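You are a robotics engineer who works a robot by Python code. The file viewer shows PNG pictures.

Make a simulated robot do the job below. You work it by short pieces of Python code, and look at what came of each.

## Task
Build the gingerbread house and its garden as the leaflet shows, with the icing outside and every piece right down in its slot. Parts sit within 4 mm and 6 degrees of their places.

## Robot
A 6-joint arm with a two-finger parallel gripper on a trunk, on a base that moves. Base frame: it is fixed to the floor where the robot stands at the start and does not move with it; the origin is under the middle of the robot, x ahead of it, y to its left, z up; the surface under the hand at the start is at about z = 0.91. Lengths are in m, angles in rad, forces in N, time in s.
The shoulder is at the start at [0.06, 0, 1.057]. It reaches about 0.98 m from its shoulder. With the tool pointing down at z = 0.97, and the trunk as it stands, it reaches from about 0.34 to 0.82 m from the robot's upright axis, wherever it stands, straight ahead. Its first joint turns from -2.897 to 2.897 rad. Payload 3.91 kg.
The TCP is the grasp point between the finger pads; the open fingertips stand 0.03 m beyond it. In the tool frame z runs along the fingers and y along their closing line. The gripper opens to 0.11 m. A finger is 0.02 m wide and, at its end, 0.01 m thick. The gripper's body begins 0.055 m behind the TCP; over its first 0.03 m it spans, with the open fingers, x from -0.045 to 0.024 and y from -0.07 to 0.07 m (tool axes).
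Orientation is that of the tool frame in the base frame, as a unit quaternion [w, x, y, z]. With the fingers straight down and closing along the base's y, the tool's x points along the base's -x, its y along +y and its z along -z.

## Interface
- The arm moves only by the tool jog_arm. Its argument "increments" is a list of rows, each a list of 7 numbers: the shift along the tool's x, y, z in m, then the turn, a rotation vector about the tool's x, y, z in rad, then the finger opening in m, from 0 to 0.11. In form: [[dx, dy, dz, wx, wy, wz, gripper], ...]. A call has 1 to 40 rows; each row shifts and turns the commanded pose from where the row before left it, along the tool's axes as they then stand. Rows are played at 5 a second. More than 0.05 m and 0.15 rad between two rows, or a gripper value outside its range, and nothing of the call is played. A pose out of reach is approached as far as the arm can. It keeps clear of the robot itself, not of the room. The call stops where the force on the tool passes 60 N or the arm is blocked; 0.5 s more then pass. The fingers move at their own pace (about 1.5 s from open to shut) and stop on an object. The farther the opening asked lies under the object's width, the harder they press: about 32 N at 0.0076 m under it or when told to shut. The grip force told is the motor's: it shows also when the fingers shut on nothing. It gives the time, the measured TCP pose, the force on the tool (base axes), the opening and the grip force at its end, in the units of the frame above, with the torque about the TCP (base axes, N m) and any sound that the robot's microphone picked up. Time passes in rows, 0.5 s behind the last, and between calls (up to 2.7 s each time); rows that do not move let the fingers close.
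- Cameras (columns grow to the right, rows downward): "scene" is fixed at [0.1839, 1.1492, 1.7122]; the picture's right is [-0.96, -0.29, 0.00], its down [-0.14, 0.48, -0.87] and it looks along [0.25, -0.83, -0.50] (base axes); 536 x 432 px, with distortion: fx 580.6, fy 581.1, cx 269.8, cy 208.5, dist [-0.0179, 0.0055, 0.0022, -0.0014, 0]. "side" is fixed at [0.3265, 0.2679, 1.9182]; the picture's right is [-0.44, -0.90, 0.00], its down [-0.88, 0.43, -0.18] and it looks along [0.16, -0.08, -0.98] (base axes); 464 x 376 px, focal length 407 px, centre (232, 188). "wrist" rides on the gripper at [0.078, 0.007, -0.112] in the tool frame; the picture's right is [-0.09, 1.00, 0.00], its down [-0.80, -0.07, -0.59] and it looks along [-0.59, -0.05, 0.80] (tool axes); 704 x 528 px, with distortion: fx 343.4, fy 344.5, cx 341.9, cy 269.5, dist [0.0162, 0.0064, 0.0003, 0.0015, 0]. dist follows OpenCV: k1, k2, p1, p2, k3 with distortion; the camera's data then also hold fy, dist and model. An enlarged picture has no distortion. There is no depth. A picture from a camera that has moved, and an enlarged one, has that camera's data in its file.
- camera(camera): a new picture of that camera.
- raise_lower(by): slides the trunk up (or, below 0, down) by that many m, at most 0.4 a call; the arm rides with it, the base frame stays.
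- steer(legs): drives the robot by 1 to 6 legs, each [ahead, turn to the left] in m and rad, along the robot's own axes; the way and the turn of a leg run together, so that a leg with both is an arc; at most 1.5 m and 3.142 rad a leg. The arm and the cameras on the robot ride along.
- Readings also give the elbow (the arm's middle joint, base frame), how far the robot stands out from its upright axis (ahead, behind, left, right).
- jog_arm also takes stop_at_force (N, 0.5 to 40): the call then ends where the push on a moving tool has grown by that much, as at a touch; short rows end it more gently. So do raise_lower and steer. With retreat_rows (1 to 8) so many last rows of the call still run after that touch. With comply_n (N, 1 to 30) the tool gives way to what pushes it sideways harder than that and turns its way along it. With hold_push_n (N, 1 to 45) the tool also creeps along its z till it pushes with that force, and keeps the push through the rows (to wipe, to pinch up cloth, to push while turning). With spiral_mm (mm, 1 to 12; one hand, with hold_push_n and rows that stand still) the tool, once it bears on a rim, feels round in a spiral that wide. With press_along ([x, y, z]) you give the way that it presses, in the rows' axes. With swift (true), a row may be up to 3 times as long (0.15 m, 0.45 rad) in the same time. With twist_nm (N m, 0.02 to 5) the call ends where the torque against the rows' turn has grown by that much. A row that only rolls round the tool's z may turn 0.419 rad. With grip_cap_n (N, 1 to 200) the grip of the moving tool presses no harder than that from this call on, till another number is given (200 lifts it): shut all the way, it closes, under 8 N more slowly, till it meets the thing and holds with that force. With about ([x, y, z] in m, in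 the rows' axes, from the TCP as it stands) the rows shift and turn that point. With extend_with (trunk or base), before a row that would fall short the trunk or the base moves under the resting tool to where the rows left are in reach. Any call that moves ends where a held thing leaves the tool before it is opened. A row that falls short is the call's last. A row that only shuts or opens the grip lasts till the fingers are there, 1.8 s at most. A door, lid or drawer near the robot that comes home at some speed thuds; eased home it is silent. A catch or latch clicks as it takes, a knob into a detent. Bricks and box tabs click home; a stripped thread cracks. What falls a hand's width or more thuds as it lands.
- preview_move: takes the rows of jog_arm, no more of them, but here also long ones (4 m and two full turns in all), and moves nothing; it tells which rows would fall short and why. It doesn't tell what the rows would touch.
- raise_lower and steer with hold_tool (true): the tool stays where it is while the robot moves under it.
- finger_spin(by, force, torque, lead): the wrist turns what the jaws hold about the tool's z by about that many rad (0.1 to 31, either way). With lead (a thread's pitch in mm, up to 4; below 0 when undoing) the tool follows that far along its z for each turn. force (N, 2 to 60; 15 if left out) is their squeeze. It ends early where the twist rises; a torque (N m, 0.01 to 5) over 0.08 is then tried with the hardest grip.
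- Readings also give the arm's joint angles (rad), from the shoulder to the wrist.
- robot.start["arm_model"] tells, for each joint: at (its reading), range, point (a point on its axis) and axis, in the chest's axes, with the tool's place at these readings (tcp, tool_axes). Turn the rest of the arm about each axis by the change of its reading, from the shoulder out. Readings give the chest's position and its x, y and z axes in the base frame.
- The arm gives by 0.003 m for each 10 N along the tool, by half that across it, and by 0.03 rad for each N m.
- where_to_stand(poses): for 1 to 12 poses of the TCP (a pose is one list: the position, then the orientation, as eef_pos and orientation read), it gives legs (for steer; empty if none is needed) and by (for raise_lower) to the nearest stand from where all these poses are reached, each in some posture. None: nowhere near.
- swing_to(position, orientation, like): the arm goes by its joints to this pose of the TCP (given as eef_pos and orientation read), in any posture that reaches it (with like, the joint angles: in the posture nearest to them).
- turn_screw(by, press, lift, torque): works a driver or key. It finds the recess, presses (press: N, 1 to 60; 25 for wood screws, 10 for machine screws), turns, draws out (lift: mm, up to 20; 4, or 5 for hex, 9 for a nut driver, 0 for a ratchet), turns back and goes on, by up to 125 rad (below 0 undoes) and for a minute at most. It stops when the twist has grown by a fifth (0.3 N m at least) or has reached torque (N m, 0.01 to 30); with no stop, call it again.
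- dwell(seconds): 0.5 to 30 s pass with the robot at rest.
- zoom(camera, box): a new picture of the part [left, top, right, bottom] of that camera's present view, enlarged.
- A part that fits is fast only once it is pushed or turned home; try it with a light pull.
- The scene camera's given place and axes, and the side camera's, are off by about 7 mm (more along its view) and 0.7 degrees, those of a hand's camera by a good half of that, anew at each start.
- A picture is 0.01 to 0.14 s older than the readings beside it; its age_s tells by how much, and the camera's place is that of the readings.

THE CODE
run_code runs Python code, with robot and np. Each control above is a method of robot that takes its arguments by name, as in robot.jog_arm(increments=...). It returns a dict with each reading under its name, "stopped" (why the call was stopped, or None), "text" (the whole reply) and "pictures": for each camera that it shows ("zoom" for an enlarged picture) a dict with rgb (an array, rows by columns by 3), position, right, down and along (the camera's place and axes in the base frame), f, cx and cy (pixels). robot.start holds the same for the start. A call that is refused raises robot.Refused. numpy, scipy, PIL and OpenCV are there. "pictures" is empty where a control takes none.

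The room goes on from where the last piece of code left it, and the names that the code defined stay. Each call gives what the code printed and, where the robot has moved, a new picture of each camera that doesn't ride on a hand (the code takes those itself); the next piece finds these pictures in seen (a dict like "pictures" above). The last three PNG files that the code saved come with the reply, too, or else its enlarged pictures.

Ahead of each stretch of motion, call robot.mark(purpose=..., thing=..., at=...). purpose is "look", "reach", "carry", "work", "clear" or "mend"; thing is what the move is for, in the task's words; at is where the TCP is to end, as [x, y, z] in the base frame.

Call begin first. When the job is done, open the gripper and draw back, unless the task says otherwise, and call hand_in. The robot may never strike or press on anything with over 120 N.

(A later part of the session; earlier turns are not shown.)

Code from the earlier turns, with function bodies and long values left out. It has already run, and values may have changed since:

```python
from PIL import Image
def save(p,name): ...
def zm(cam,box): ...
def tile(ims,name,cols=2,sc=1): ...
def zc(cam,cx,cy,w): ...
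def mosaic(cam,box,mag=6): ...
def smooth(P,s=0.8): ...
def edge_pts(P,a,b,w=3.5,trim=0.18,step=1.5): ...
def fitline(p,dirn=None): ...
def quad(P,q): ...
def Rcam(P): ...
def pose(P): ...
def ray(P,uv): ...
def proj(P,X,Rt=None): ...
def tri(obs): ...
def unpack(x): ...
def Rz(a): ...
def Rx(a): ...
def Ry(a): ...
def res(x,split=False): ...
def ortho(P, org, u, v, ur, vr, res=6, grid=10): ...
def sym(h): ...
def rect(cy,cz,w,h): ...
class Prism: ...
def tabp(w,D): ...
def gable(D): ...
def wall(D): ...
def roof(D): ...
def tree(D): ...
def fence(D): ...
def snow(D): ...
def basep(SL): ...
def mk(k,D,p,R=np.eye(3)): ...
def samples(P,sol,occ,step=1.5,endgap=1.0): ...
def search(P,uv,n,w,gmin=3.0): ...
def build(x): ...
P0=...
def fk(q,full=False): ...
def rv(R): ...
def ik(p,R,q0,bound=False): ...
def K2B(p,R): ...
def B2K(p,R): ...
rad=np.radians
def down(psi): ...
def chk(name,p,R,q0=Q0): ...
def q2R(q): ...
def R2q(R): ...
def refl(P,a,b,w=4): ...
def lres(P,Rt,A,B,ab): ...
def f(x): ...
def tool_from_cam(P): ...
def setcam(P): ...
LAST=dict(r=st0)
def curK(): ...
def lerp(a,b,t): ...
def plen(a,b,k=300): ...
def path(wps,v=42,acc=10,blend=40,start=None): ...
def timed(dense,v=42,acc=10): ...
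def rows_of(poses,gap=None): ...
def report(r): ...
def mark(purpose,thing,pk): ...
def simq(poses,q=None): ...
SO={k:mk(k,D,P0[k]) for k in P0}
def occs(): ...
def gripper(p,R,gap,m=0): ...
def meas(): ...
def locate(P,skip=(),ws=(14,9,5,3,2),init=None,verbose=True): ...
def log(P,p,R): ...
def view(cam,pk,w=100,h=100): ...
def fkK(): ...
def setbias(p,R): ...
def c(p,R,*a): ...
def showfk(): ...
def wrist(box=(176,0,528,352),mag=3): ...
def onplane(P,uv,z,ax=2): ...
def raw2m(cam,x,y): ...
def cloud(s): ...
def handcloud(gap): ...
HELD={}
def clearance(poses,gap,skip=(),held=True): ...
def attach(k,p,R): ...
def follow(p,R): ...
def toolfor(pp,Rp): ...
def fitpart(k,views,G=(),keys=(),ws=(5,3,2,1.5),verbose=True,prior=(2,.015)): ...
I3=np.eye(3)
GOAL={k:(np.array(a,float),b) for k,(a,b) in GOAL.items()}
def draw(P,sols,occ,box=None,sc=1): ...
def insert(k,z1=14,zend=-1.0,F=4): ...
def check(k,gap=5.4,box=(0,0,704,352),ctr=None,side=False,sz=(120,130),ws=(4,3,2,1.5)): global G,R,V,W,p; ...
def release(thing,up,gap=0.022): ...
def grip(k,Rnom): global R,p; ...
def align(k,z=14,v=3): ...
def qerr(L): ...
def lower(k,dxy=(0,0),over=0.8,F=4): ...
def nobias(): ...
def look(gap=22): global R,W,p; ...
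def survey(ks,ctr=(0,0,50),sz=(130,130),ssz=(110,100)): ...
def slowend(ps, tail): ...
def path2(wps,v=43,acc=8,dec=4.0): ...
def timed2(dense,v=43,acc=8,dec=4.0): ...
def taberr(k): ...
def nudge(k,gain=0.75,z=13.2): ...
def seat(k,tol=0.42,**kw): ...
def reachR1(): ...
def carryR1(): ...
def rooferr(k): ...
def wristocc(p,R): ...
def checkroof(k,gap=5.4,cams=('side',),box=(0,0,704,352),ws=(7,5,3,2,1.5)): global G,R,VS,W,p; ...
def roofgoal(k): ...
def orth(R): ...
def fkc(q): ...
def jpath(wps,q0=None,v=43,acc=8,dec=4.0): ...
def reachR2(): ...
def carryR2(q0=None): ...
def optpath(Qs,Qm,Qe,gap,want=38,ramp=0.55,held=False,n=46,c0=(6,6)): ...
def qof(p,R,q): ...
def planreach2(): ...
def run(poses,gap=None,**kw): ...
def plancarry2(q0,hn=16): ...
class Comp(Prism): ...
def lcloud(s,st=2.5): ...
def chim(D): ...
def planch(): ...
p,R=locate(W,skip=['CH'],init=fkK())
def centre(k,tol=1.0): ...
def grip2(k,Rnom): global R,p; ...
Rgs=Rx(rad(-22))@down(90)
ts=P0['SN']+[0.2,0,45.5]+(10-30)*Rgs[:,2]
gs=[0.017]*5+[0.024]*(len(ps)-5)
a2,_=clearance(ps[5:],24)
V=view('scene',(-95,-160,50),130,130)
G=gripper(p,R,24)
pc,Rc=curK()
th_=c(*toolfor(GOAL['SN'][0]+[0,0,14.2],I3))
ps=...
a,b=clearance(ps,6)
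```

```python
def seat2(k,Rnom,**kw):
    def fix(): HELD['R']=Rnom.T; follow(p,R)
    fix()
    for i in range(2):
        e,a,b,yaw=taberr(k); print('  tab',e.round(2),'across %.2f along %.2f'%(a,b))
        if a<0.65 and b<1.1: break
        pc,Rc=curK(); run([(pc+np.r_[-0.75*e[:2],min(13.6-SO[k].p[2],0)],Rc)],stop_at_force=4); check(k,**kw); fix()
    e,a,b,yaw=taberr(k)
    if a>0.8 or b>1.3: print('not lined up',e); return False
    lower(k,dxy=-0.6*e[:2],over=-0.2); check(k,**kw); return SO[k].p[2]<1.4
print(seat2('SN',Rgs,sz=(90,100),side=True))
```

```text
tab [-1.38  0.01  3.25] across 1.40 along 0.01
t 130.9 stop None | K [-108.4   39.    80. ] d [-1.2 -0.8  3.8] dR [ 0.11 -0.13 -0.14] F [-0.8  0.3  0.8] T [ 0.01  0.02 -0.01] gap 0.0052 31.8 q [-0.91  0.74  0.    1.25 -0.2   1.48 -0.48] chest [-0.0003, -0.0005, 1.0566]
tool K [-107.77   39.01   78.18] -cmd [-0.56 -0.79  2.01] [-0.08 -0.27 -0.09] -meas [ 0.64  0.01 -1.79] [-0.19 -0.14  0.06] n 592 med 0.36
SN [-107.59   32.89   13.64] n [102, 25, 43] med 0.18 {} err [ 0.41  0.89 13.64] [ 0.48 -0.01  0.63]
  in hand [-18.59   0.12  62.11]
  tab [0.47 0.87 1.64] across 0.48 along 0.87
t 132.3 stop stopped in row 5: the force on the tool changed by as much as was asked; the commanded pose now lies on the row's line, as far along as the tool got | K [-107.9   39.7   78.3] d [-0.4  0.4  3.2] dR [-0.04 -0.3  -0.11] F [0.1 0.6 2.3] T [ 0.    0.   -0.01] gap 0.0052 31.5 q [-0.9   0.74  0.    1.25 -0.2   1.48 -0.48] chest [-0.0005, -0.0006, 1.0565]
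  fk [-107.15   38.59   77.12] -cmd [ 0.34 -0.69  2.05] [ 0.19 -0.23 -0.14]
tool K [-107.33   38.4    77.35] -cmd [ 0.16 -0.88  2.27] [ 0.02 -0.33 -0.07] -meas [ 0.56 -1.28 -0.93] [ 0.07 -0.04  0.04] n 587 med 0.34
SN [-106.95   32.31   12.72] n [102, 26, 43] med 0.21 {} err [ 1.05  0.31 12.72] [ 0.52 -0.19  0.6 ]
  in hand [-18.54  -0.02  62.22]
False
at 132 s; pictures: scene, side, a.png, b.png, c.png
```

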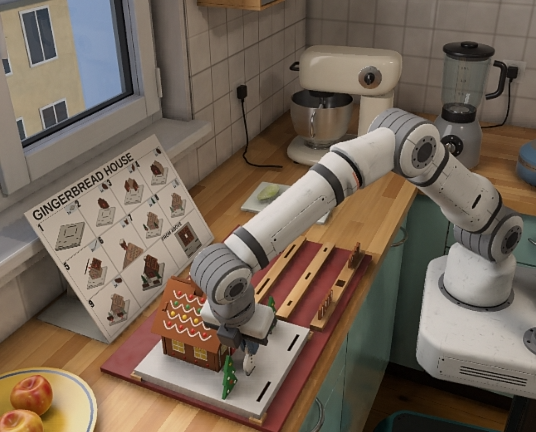

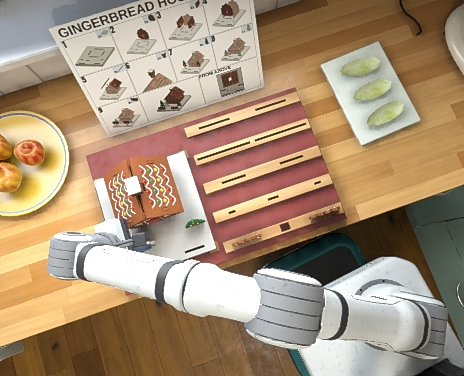

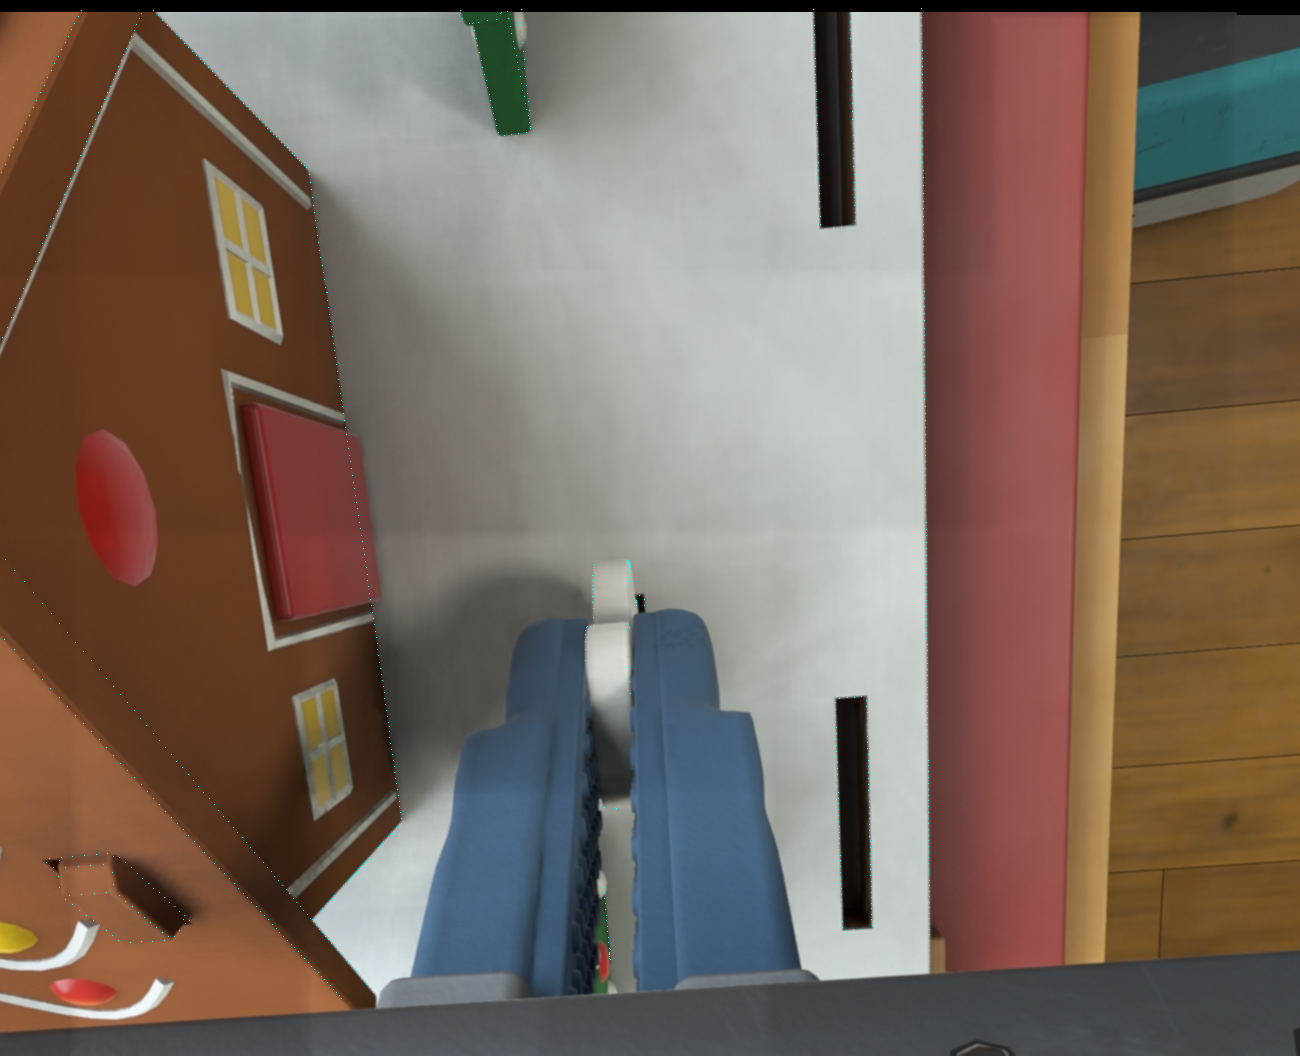

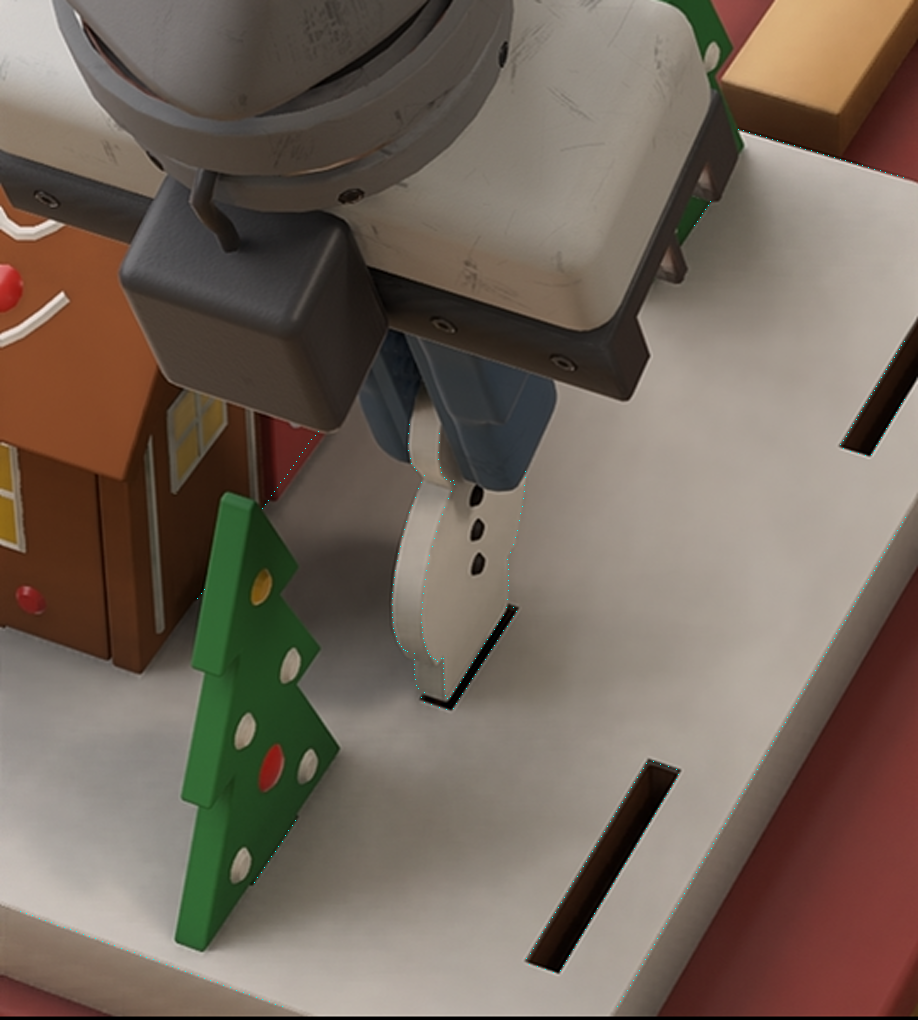

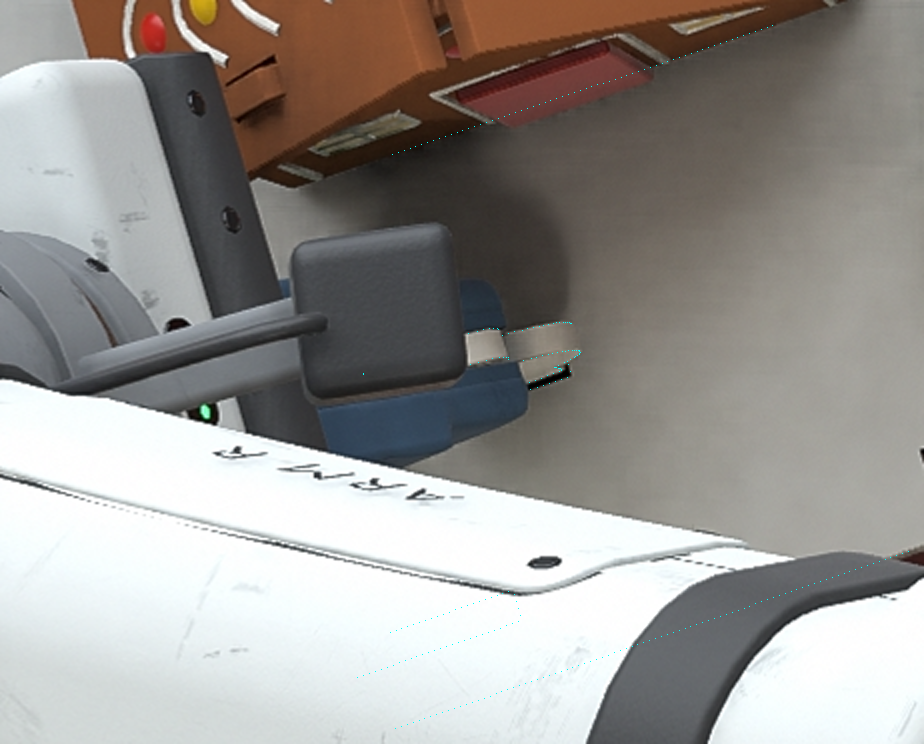

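```python
pc,Rc=curK(); mark('mend','snowman',toolfor(GOAL['SN'][0]+[0,0,13],I3)[0])
r=run([(pc+[-0.85,-0.15,0.7],Rc)]); _=check('SN',sz=(90,100),side=True)
HELD['R']=Rgs.T; follow(p,R); e,a,b,yaw=taberr('SN'); print(e,a,b)
if a<0.4 and b<0.9:
    mark('carry','snowman',toolfor(GOAL['SN'][0],I3)[0]); lower('SN',dxy=-0.6*e[:2],over=-0.2); _=check('SN',sz=(90,100),side=True)
```

```text
t 132.9 stop None | K [-108.4   38.9   79.1] d [-0.1 -0.2  3.3] dR [-0.05 -0.14 -0.14] F [-0.7 -0.8 -0.3] T [-0.03 -0.04 -0.01] gap 0.0052 32.1 q [-0.9   0.74  0.    1.25 -0.2   1.48 -0.48] chest [-0.0006, -0.0006, 1.0565]
tool K [-108.05   38.01   78.1 ] -cmd [ 0.29 -1.12  2.33] [ 0.1  -0.29 -0.1 ] -meas [ 0.35 -0.9  -0.97] [ 0.15 -0.15  0.05] n 606 med 0.37
SN [-107.85   32.     13.52] n [103, 24, 43] med 0.18 {} err [ 0.15  0.   13.52] [ 0.6  -0.06  0.79]
  in hand [-18.52   0.12  62.16]
[0.2065 0.0227 1.5186] 0.22817776418204572 0.022664858422025702
t 135.3 stop stopped in row 8: the force on the tool changed by as much as was asked; the commanded pose now lies on the row's line, as far along as the tool got | K [-109.5   39.    66.7] d [-1.  -0.2  3.8] dR [-0.05 -0.14 -0.14] F [-0.6 -0.4  1.1] T [0.02 0.04 0.  ] gap 0.0052 31.5 q [-0.91  0.75  0.    1.26 -0.2   1.46 -0.48] chest [-0.0005, -0.0007, 1.0566]
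  fk [-108.1    39.47   65.21] -cmd [0.37 0.35 2.35] [ 0.17 -0.2  -0.06]
tool K [-108.48   38.85   65.43] -cmd [-0.02 -0.26  2.56] [-0.02 -0.3  -0.1 ] -meas [ 1.03 -0.11 -1.25] [ 0.03 -0.16  0.04] n 498 med 0.30
SN [-108.07   32.42    0.88] n [62, 28, 37] med 0.28 {} err [-0.07  0.42  0.88] [ 0.04 -0.2   0.43]
  in hand [-18.24  -0.08  62.25]
at 135 s; pictures: scene, side, a.png, b.png, c.png
```

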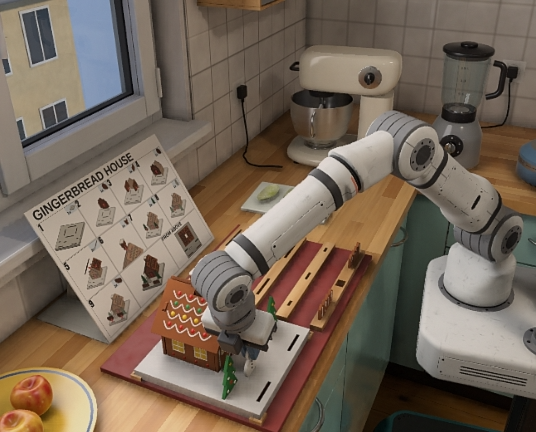

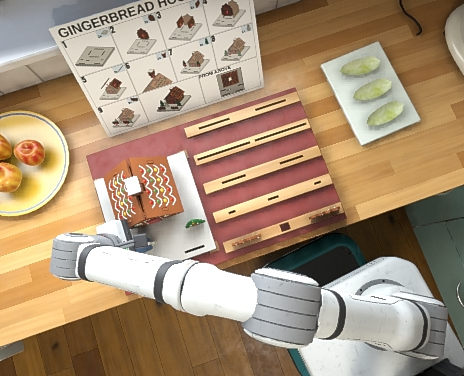

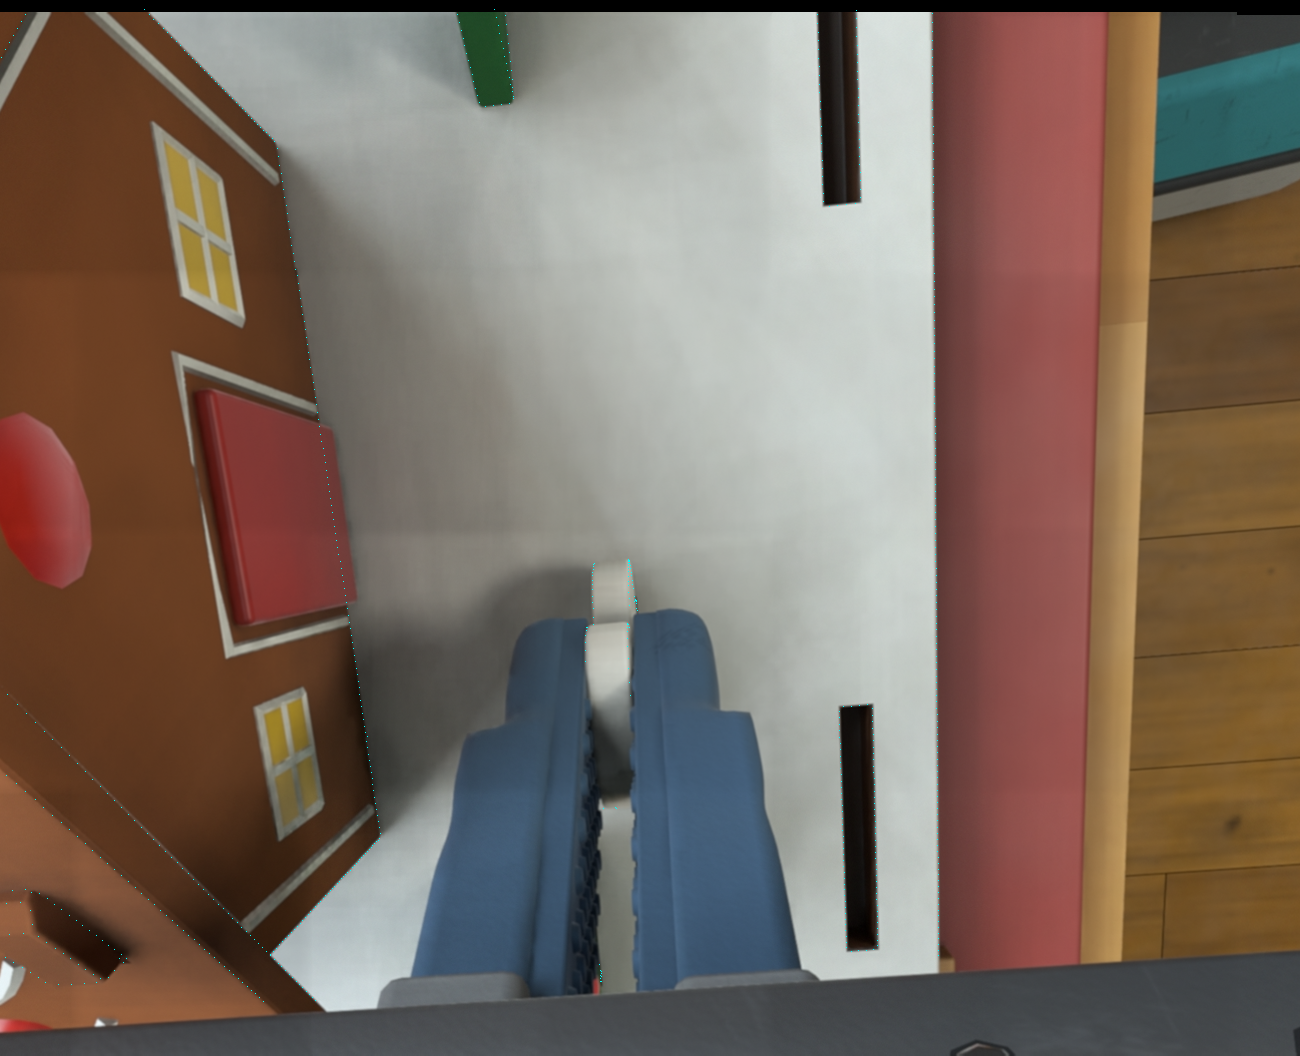

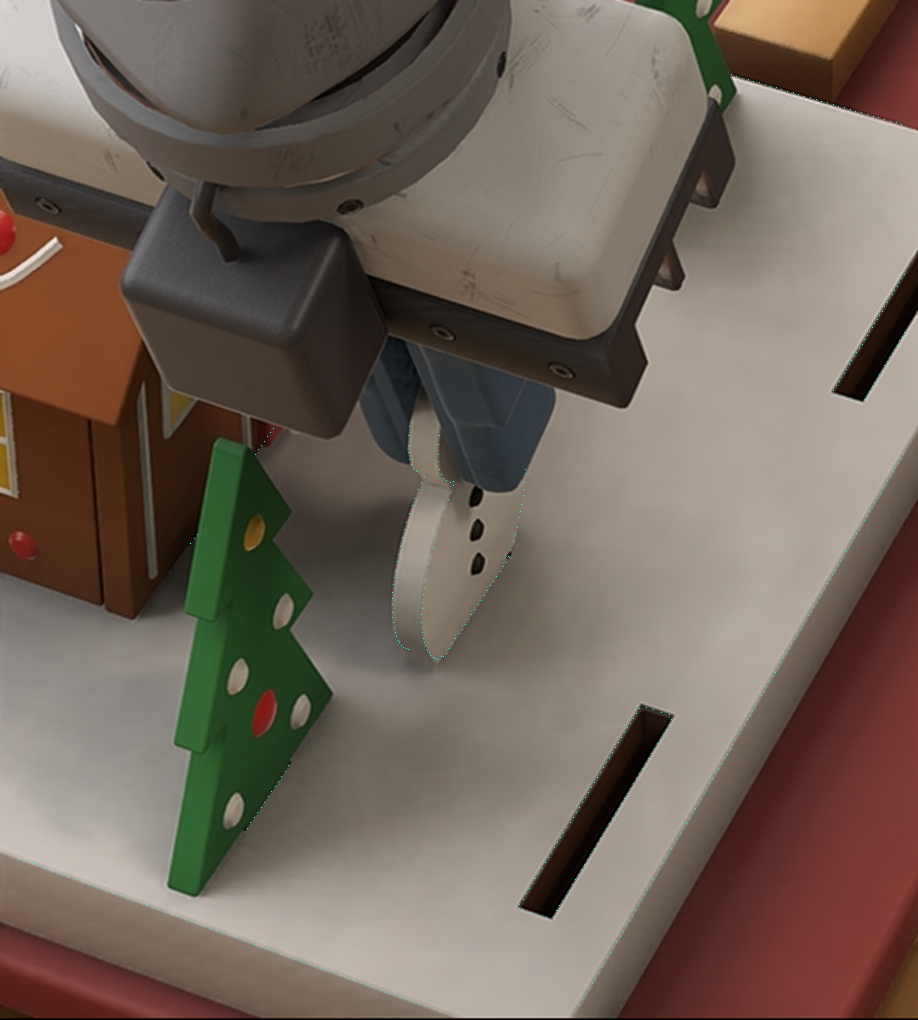

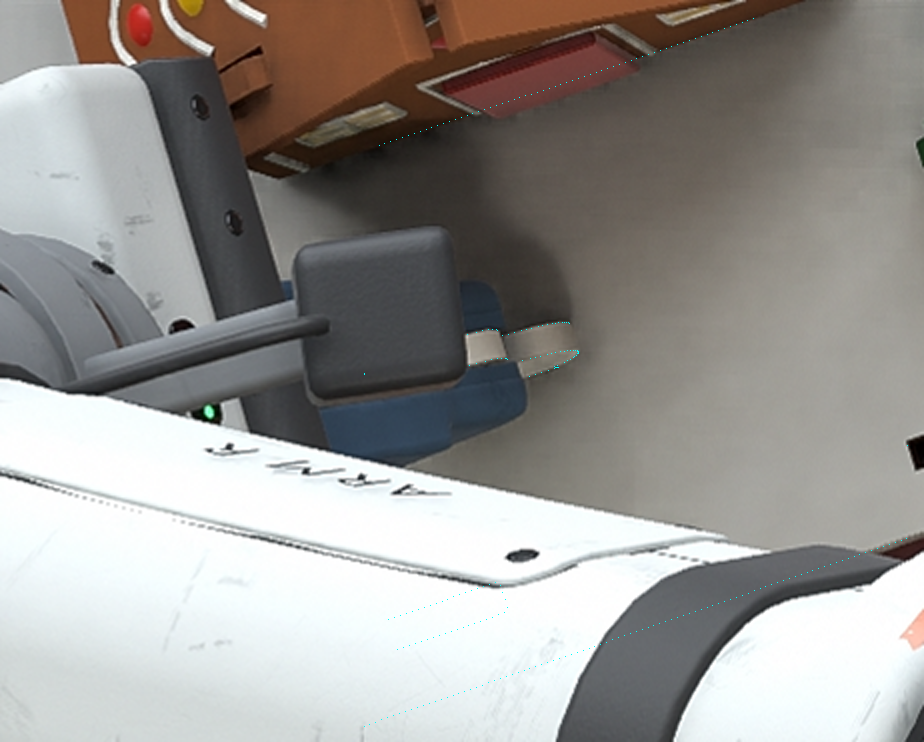

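```python
release('snowman',[0,0,50],0.017); B0=np.array([0.1,-0.8,1.4]); nobias(); pc,Rc=curK(); tt=P0['F1']+[0.2,0,41]
ps=path2([(pc+[0,0,62],Rc,30),c((-160,-30,126),Rx(rad(-12))@down(90),40),c(tt+[0,0,75],down(90),42),c(tt,down(90))],dec=4,acc=7)
assert simq(ps)>0.1 and LAST['r']['finger_gap']>0.015; gs=[0.017]*6+[0.024]*(len(ps)-6); a,_=clearance(ps[:6],17); a2,_=clearance(ps[6:],24); assert min(a+a2)>=4
mark('reach','fence',tt); r=run(ps,gs); showfk(); look(24)
V=view('scene',(-100,-20,40),140,130); G=gripper(p,R,24); Image.fromarray(draw(V,[SO[k] for k in('SN','T1','T2','R2')],G+occs(),None,1.6)).save('b.png')
```

```text
t 135.8 stop None | K [-109.3   39.1   66.4] d [-0.9 -0.   3.5] dR [-0.05 -0.14 -0.14] F [-0.9  0.5 -0.4] T [ 0.01  0.03 -0.03] gap 0.017 0.1 q [-0.91  0.75  0.    1.26 -0.2   1.46 -0.48] chest [-0.0005, -0.0006, 1.0566]
rows 16 min margin 0.29 max dq 0.19
hand [5, 5, 6, 20, 35, 50]
hand [48, 45, 56, 52, 29, 10, 9, 8, 9, 8]
t 139.4 stop None | K [-169.9 -184.3   38.7] d [0.  3.1 3.9] dR [-0.07 -0.25 -0.03] F [-0.1  0.6 -0.1] T [0.01 0.02 0.  ] gap 0.0238 0.1 q [-0.63  0.18  0.    2.26 -0.    0.7  -0.81] chest [-0.0005, -0.0006, 1.0566]
  fk [-168.67 -185.34   37.68] -cmd [1.19 2.01 2.94] [ 0.01 -0.28  0.08]
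tool K [-169.1  -186.38   38.21] -cmd [0.76 0.97 3.47] [-0.61 -0.42  0.09] -meas [ 0.75 -2.09 -0.47] [-0.54 -0.18  0.12] n 177 med 0.38
at 139 s; pictures: scene, side, a.png, b.png
```

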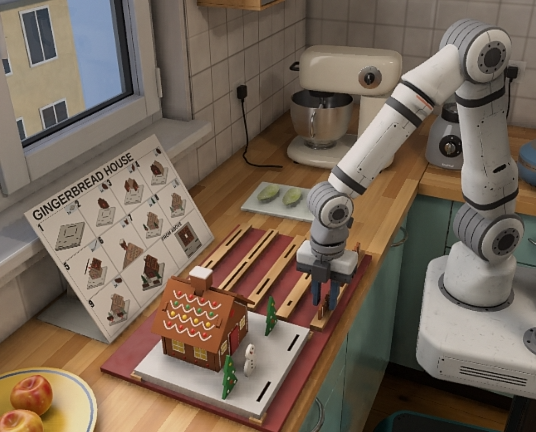

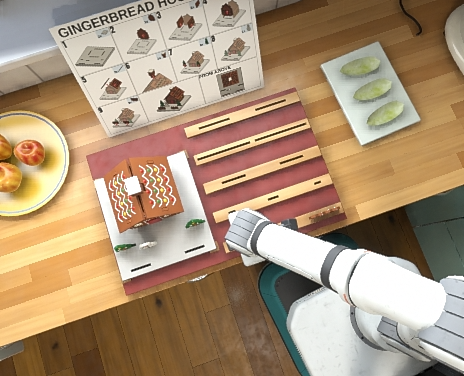

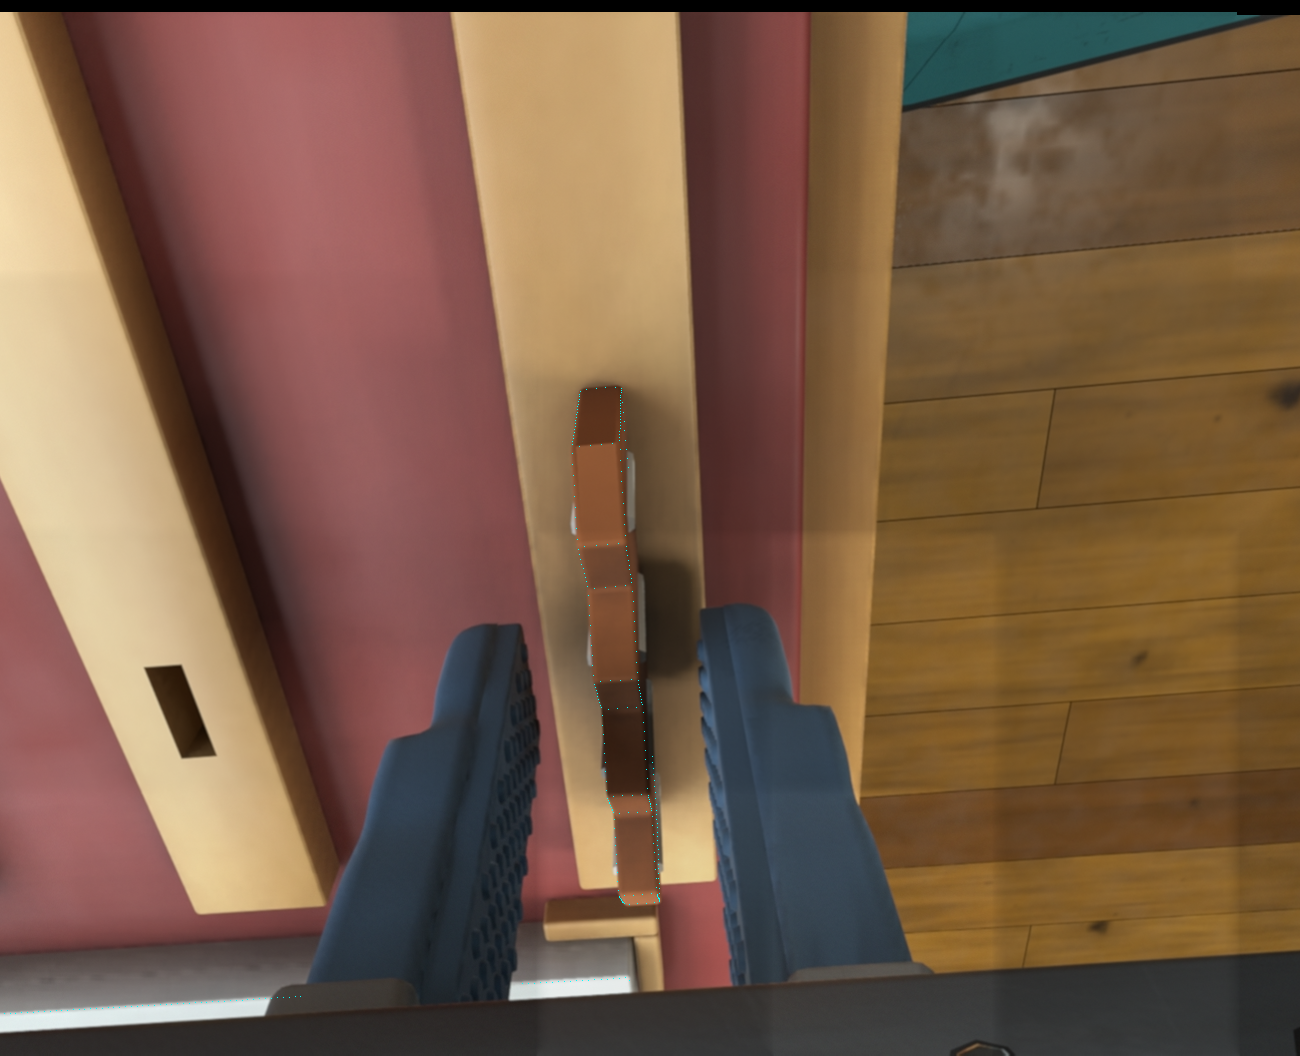

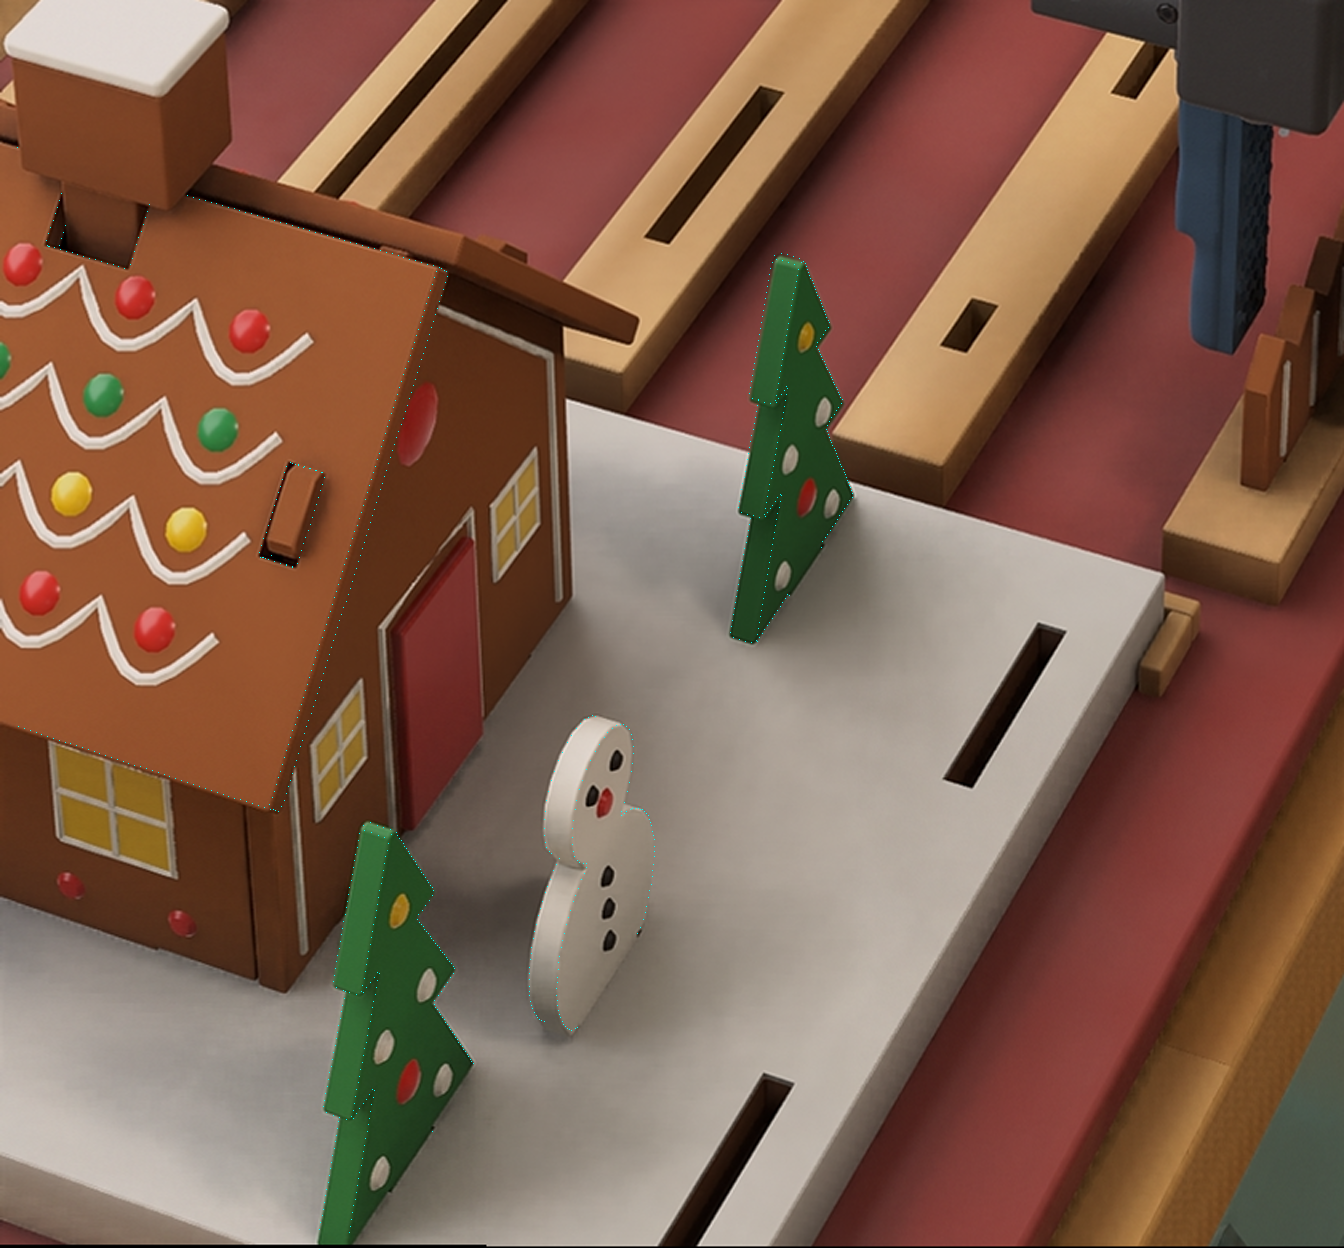

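```python
grip2('F1',down(90)); nobias(); pc,Rc=curK(); th_=c(*toolfor(GOAL['F1'][0]+[0,0,14.2],I3))
ps=path2([(pc+[0,0,58],Rc,40),(th_[0]+[0,-4,38],th_[1],32),th_],dec=4)
assert simq(ps)>0.1; a,b=clearance(ps,6); clearance([c(*toolfor(GOAL['F1'][0],I3))],18,skip=['F1','base'],held=False); assert min(a)>=12 and min(b[3:-5])>=15
mark('carry','fence',toolfor(GOAL['F1'][0],I3)[0]); r=run(ps); showfk(); _=check('F1',sz=(90,90),ws=(6,4,2,1.5))
```

```text
off plane 0.79
t 141.0 stop None | K [-170.6 -186.8   38. ] d [-0.2  0.5  3.2] dR [-0.07 -0.25 -0.03] F [-0.7  0.4  1.1] T [ 0.02  0.01 -0.03] gap 0.0055 31.9 q [-0.63  0.18  0.    2.27 -0.    0.69 -0.81] chest [-0.0006, -0.0006, 1.0566]
  in hand [ 2.3   0.15 42.8 ]
rows 15 min margin 0.29 max dq 0.12
hand [14, 25, 43, 63, 66, 50, 47, 41, 31, 28, 26, 27, 25, 25, 25]
part [1, 1, 18, 38, 40, 39, 39, 39, 40, 37, 28, 15, 6, 3, 2]
hand [19]
t 144.5 stop None | K [-151.1   68.4   59.1] d [-1.2 -0.7  3.5] dR [-0.07 -0.25 -0.03] F [ 0.3 -0.1  0.1] T [ 0.01 -0.02  0.  ] gap 0.0053 32.1 q [-0.93  0.59  0.    1.53 -0.    1.02 -0.52] chest [-0.0005, -0.0007, 1.0566]
  fk [-149.97   68.76   58.35] -cmd [-0.02 -0.34  2.75] [-0.03 -0.26  0.12]
tool K [-149.82   68.08   58.13] -cmd [ 0.13 -1.02  2.53] [ 0.01 -0.36  0.04] -meas [ 1.3  -0.31 -0.94] [ 0.07 -0.11  0.07] n 466 med 0.40
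F1 [-149.79   67.57   15.98] n [164, 182] med 0.21 {} err [ 0.21  1.57 15.98] [0.01 0.27 0.17]
  in hand [ 0.51  0.23 42.15]
at 144 s; pictures: scene, side, a.png, b.png
```

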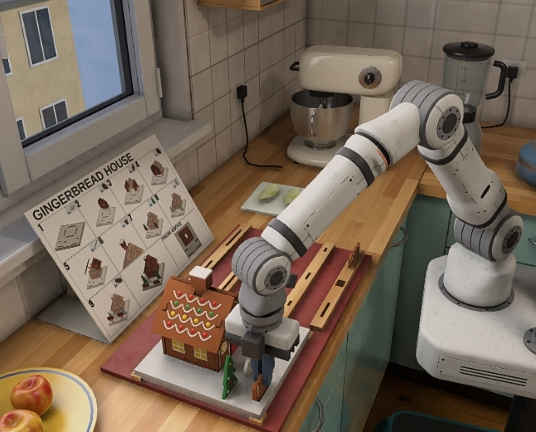

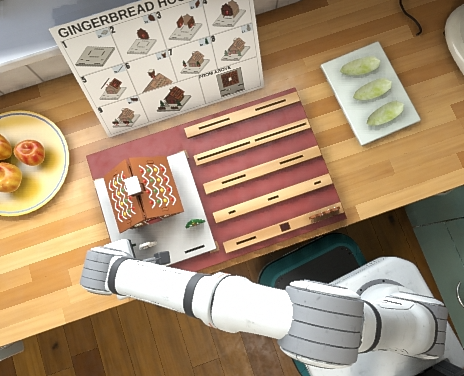

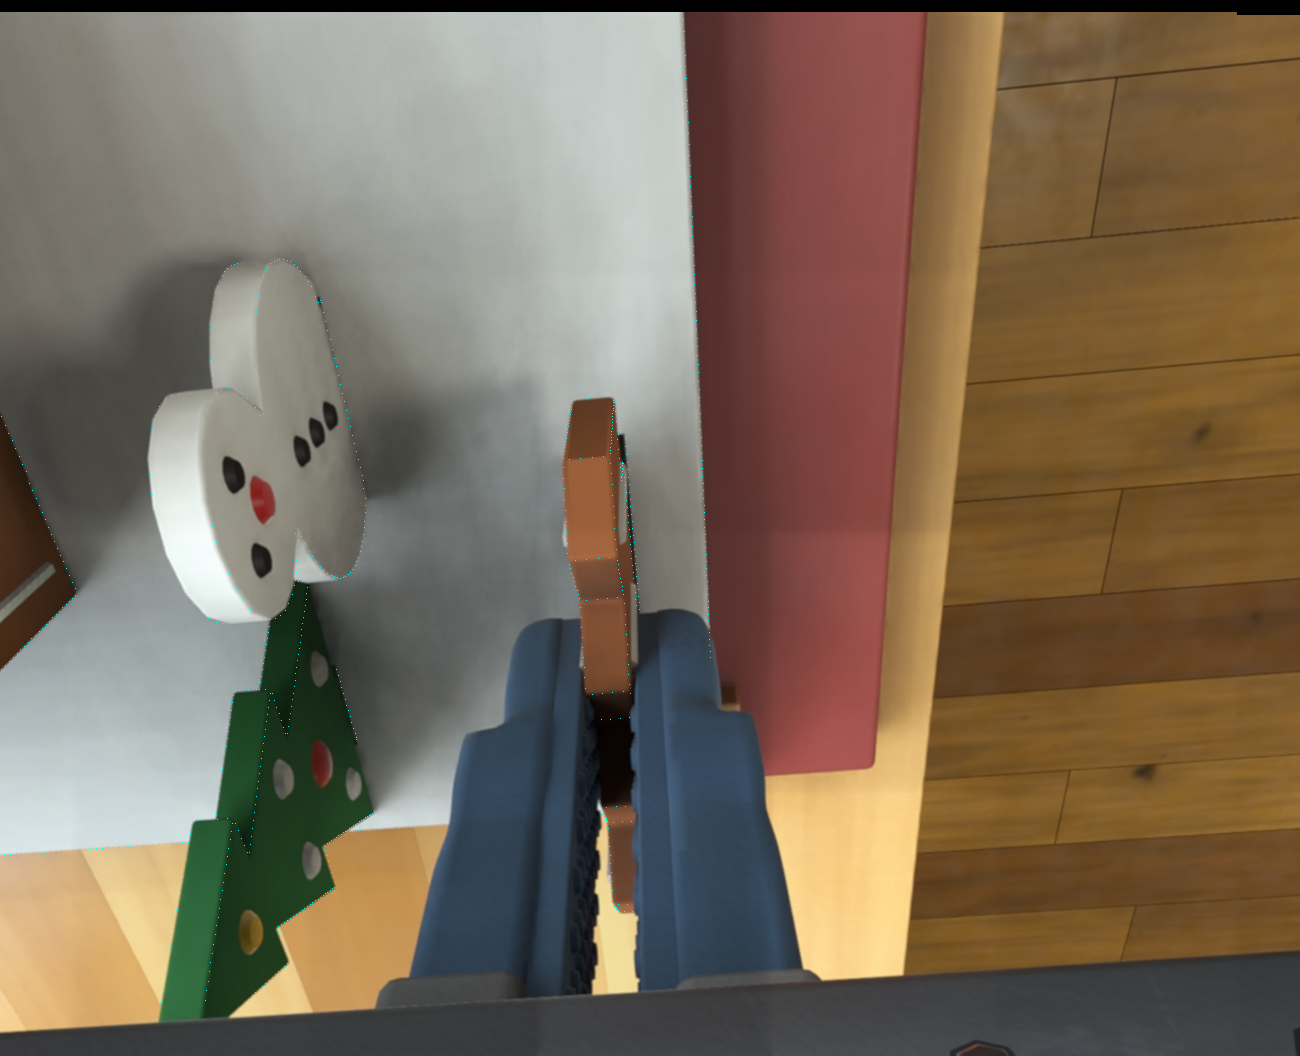

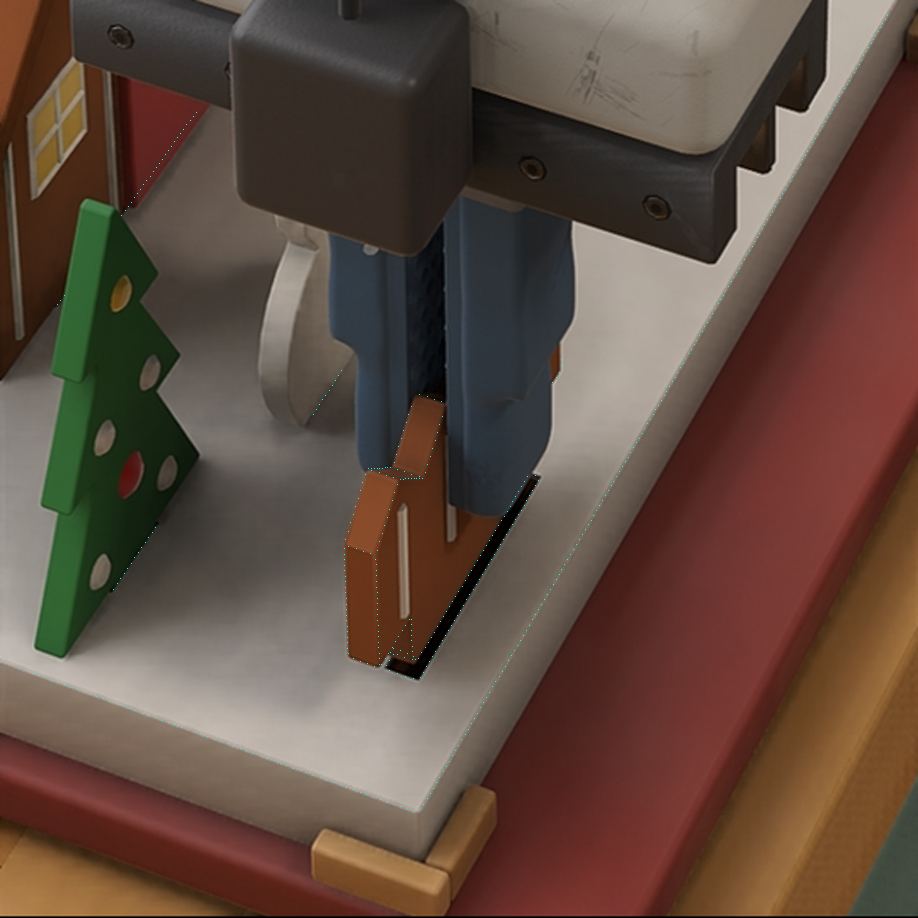

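```python
def seat2(k,Rnom,tol=0.45,**kw):
    def fix(): HELD['R']=Rnom.T; follow(p,R)
    fix()
    for i in range(2):
        e,a,b,yaw=taberr(k); print('  tab',e.round(2),'across %.2f along %.2f'%(a,b))
        if a<tol and b<1.0: break
        pc,Rc=curK(); run([(pc+np.r_[-0.75*e[:2],min(13.4-SO[k].p[2],0)],Rc)],stop_at_force=4); check(k,**kw); fix()
    e,a,b,yaw=taberr(k)
    if a>0.7 or b>1.3: print('not lined up',e); return False
    lower(k,dxy=-0.8*e[:2],over=-0.2); check(k,**kw); return SO[k].p[2]<1.4
print(seat2('F1',down(90),sz=(90,90)))
```

```text
tab [0.29 1.57 3.98] across 0.30 along 1.57
t 145.1 stop None | K [-150.2   68.1   57.5] d [-0.   0.2  4.4] dR [ 0.01 -0.16 -0.03] F [-0.1  0.6  0.4] T [ 0.01 -0.05 -0.01] gap 0.0053 32.7 q [-0.92  0.6   0.    1.54 -0.    1.01 -0.52] chest [-0.0005, -0.0006, 1.0566]
tool K [-149.01   67.14   55.04] -cmd [ 1.16 -0.78  2.02] [ 0.02 -0.38  0.03] -meas [ 1.17 -0.96 -2.43] [ 0.01 -0.22  0.06] n 463 med 0.38
F1 [-148.98   66.65   12.86] n [159, 179] med 0.22 {} err [ 1.02  0.65 12.86] [0.   0.27 0.18]
  in hand [ 0.51  0.26 42.19]
  tab [1.1  0.66 0.86] across 1.11 along 0.66
t 145.6 stop None | K [-151.1   67.4   57.5] d [-0.1 -0.   4.4] dR [ 0.01 -0.16 -0.03] F [ 0.4 -0.2  0.4] T [ 0.   -0.02 -0.03] gap 0.0053 32.0 q [-0.92  0.59  0.    1.54 -0.    1.01 -0.52] chest [-0.0006, -0.0007, 1.0566]
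tool K [-149.69   66.79   55.78] -cmd [ 1.3  -0.64  2.75] [ 0.02 -0.39  0.01] -meas [ 1.4  -0.59 -1.7 ] [ 0.01 -0.22  0.04] n 458 med 0.36
F1 [-149.66   66.27   13.59] n [164, 179] med 0.21 {} err [ 0.34  0.27 13.59] [-0.04  0.27  0.17]
  in hand [ 0.54  0.25 42.19]
t 148.2 stop stopped in row 8: the force on the tool changed by as much as was asked; the commanded pose now lies on the row's line, as far along as the tool got | K [-151.4   67.9   45.5] d [-0.   0.6  5.8] dR [-0.07 -0.25 -0.03] F [-0.1 -0.1  1.3] T [ 0.   -0.01  0.  ] gap 0.0053 31.8 q [-0.92  0.61  0.    1.55 -0.    0.98 -0.52] chest [-0.0005, -0.0007, 1.0565]
  fk [-149.76   66.77   42.46] -cmd [ 1.57 -0.44  2.83] [-0.08 -0.22  0.02]
tool K [-150.31   66.85   42.71] -cmd [ 1.02 -0.36  3.07] [ 0.06 -0.39  0.04] -meas [ 1.05 -1.   -2.77] [ 0.13 -0.14  0.07] n 368 med 0.31
F1 [-150.3    66.42    0.54] n [128, 154] med 0.20 {} err [-0.3   0.42  0.54] [0.1  0.22 0.28]
  in hand [ 0.48  0.28 42.16]
True
at 148 s; pictures: scene, side, a.png, b.png
```

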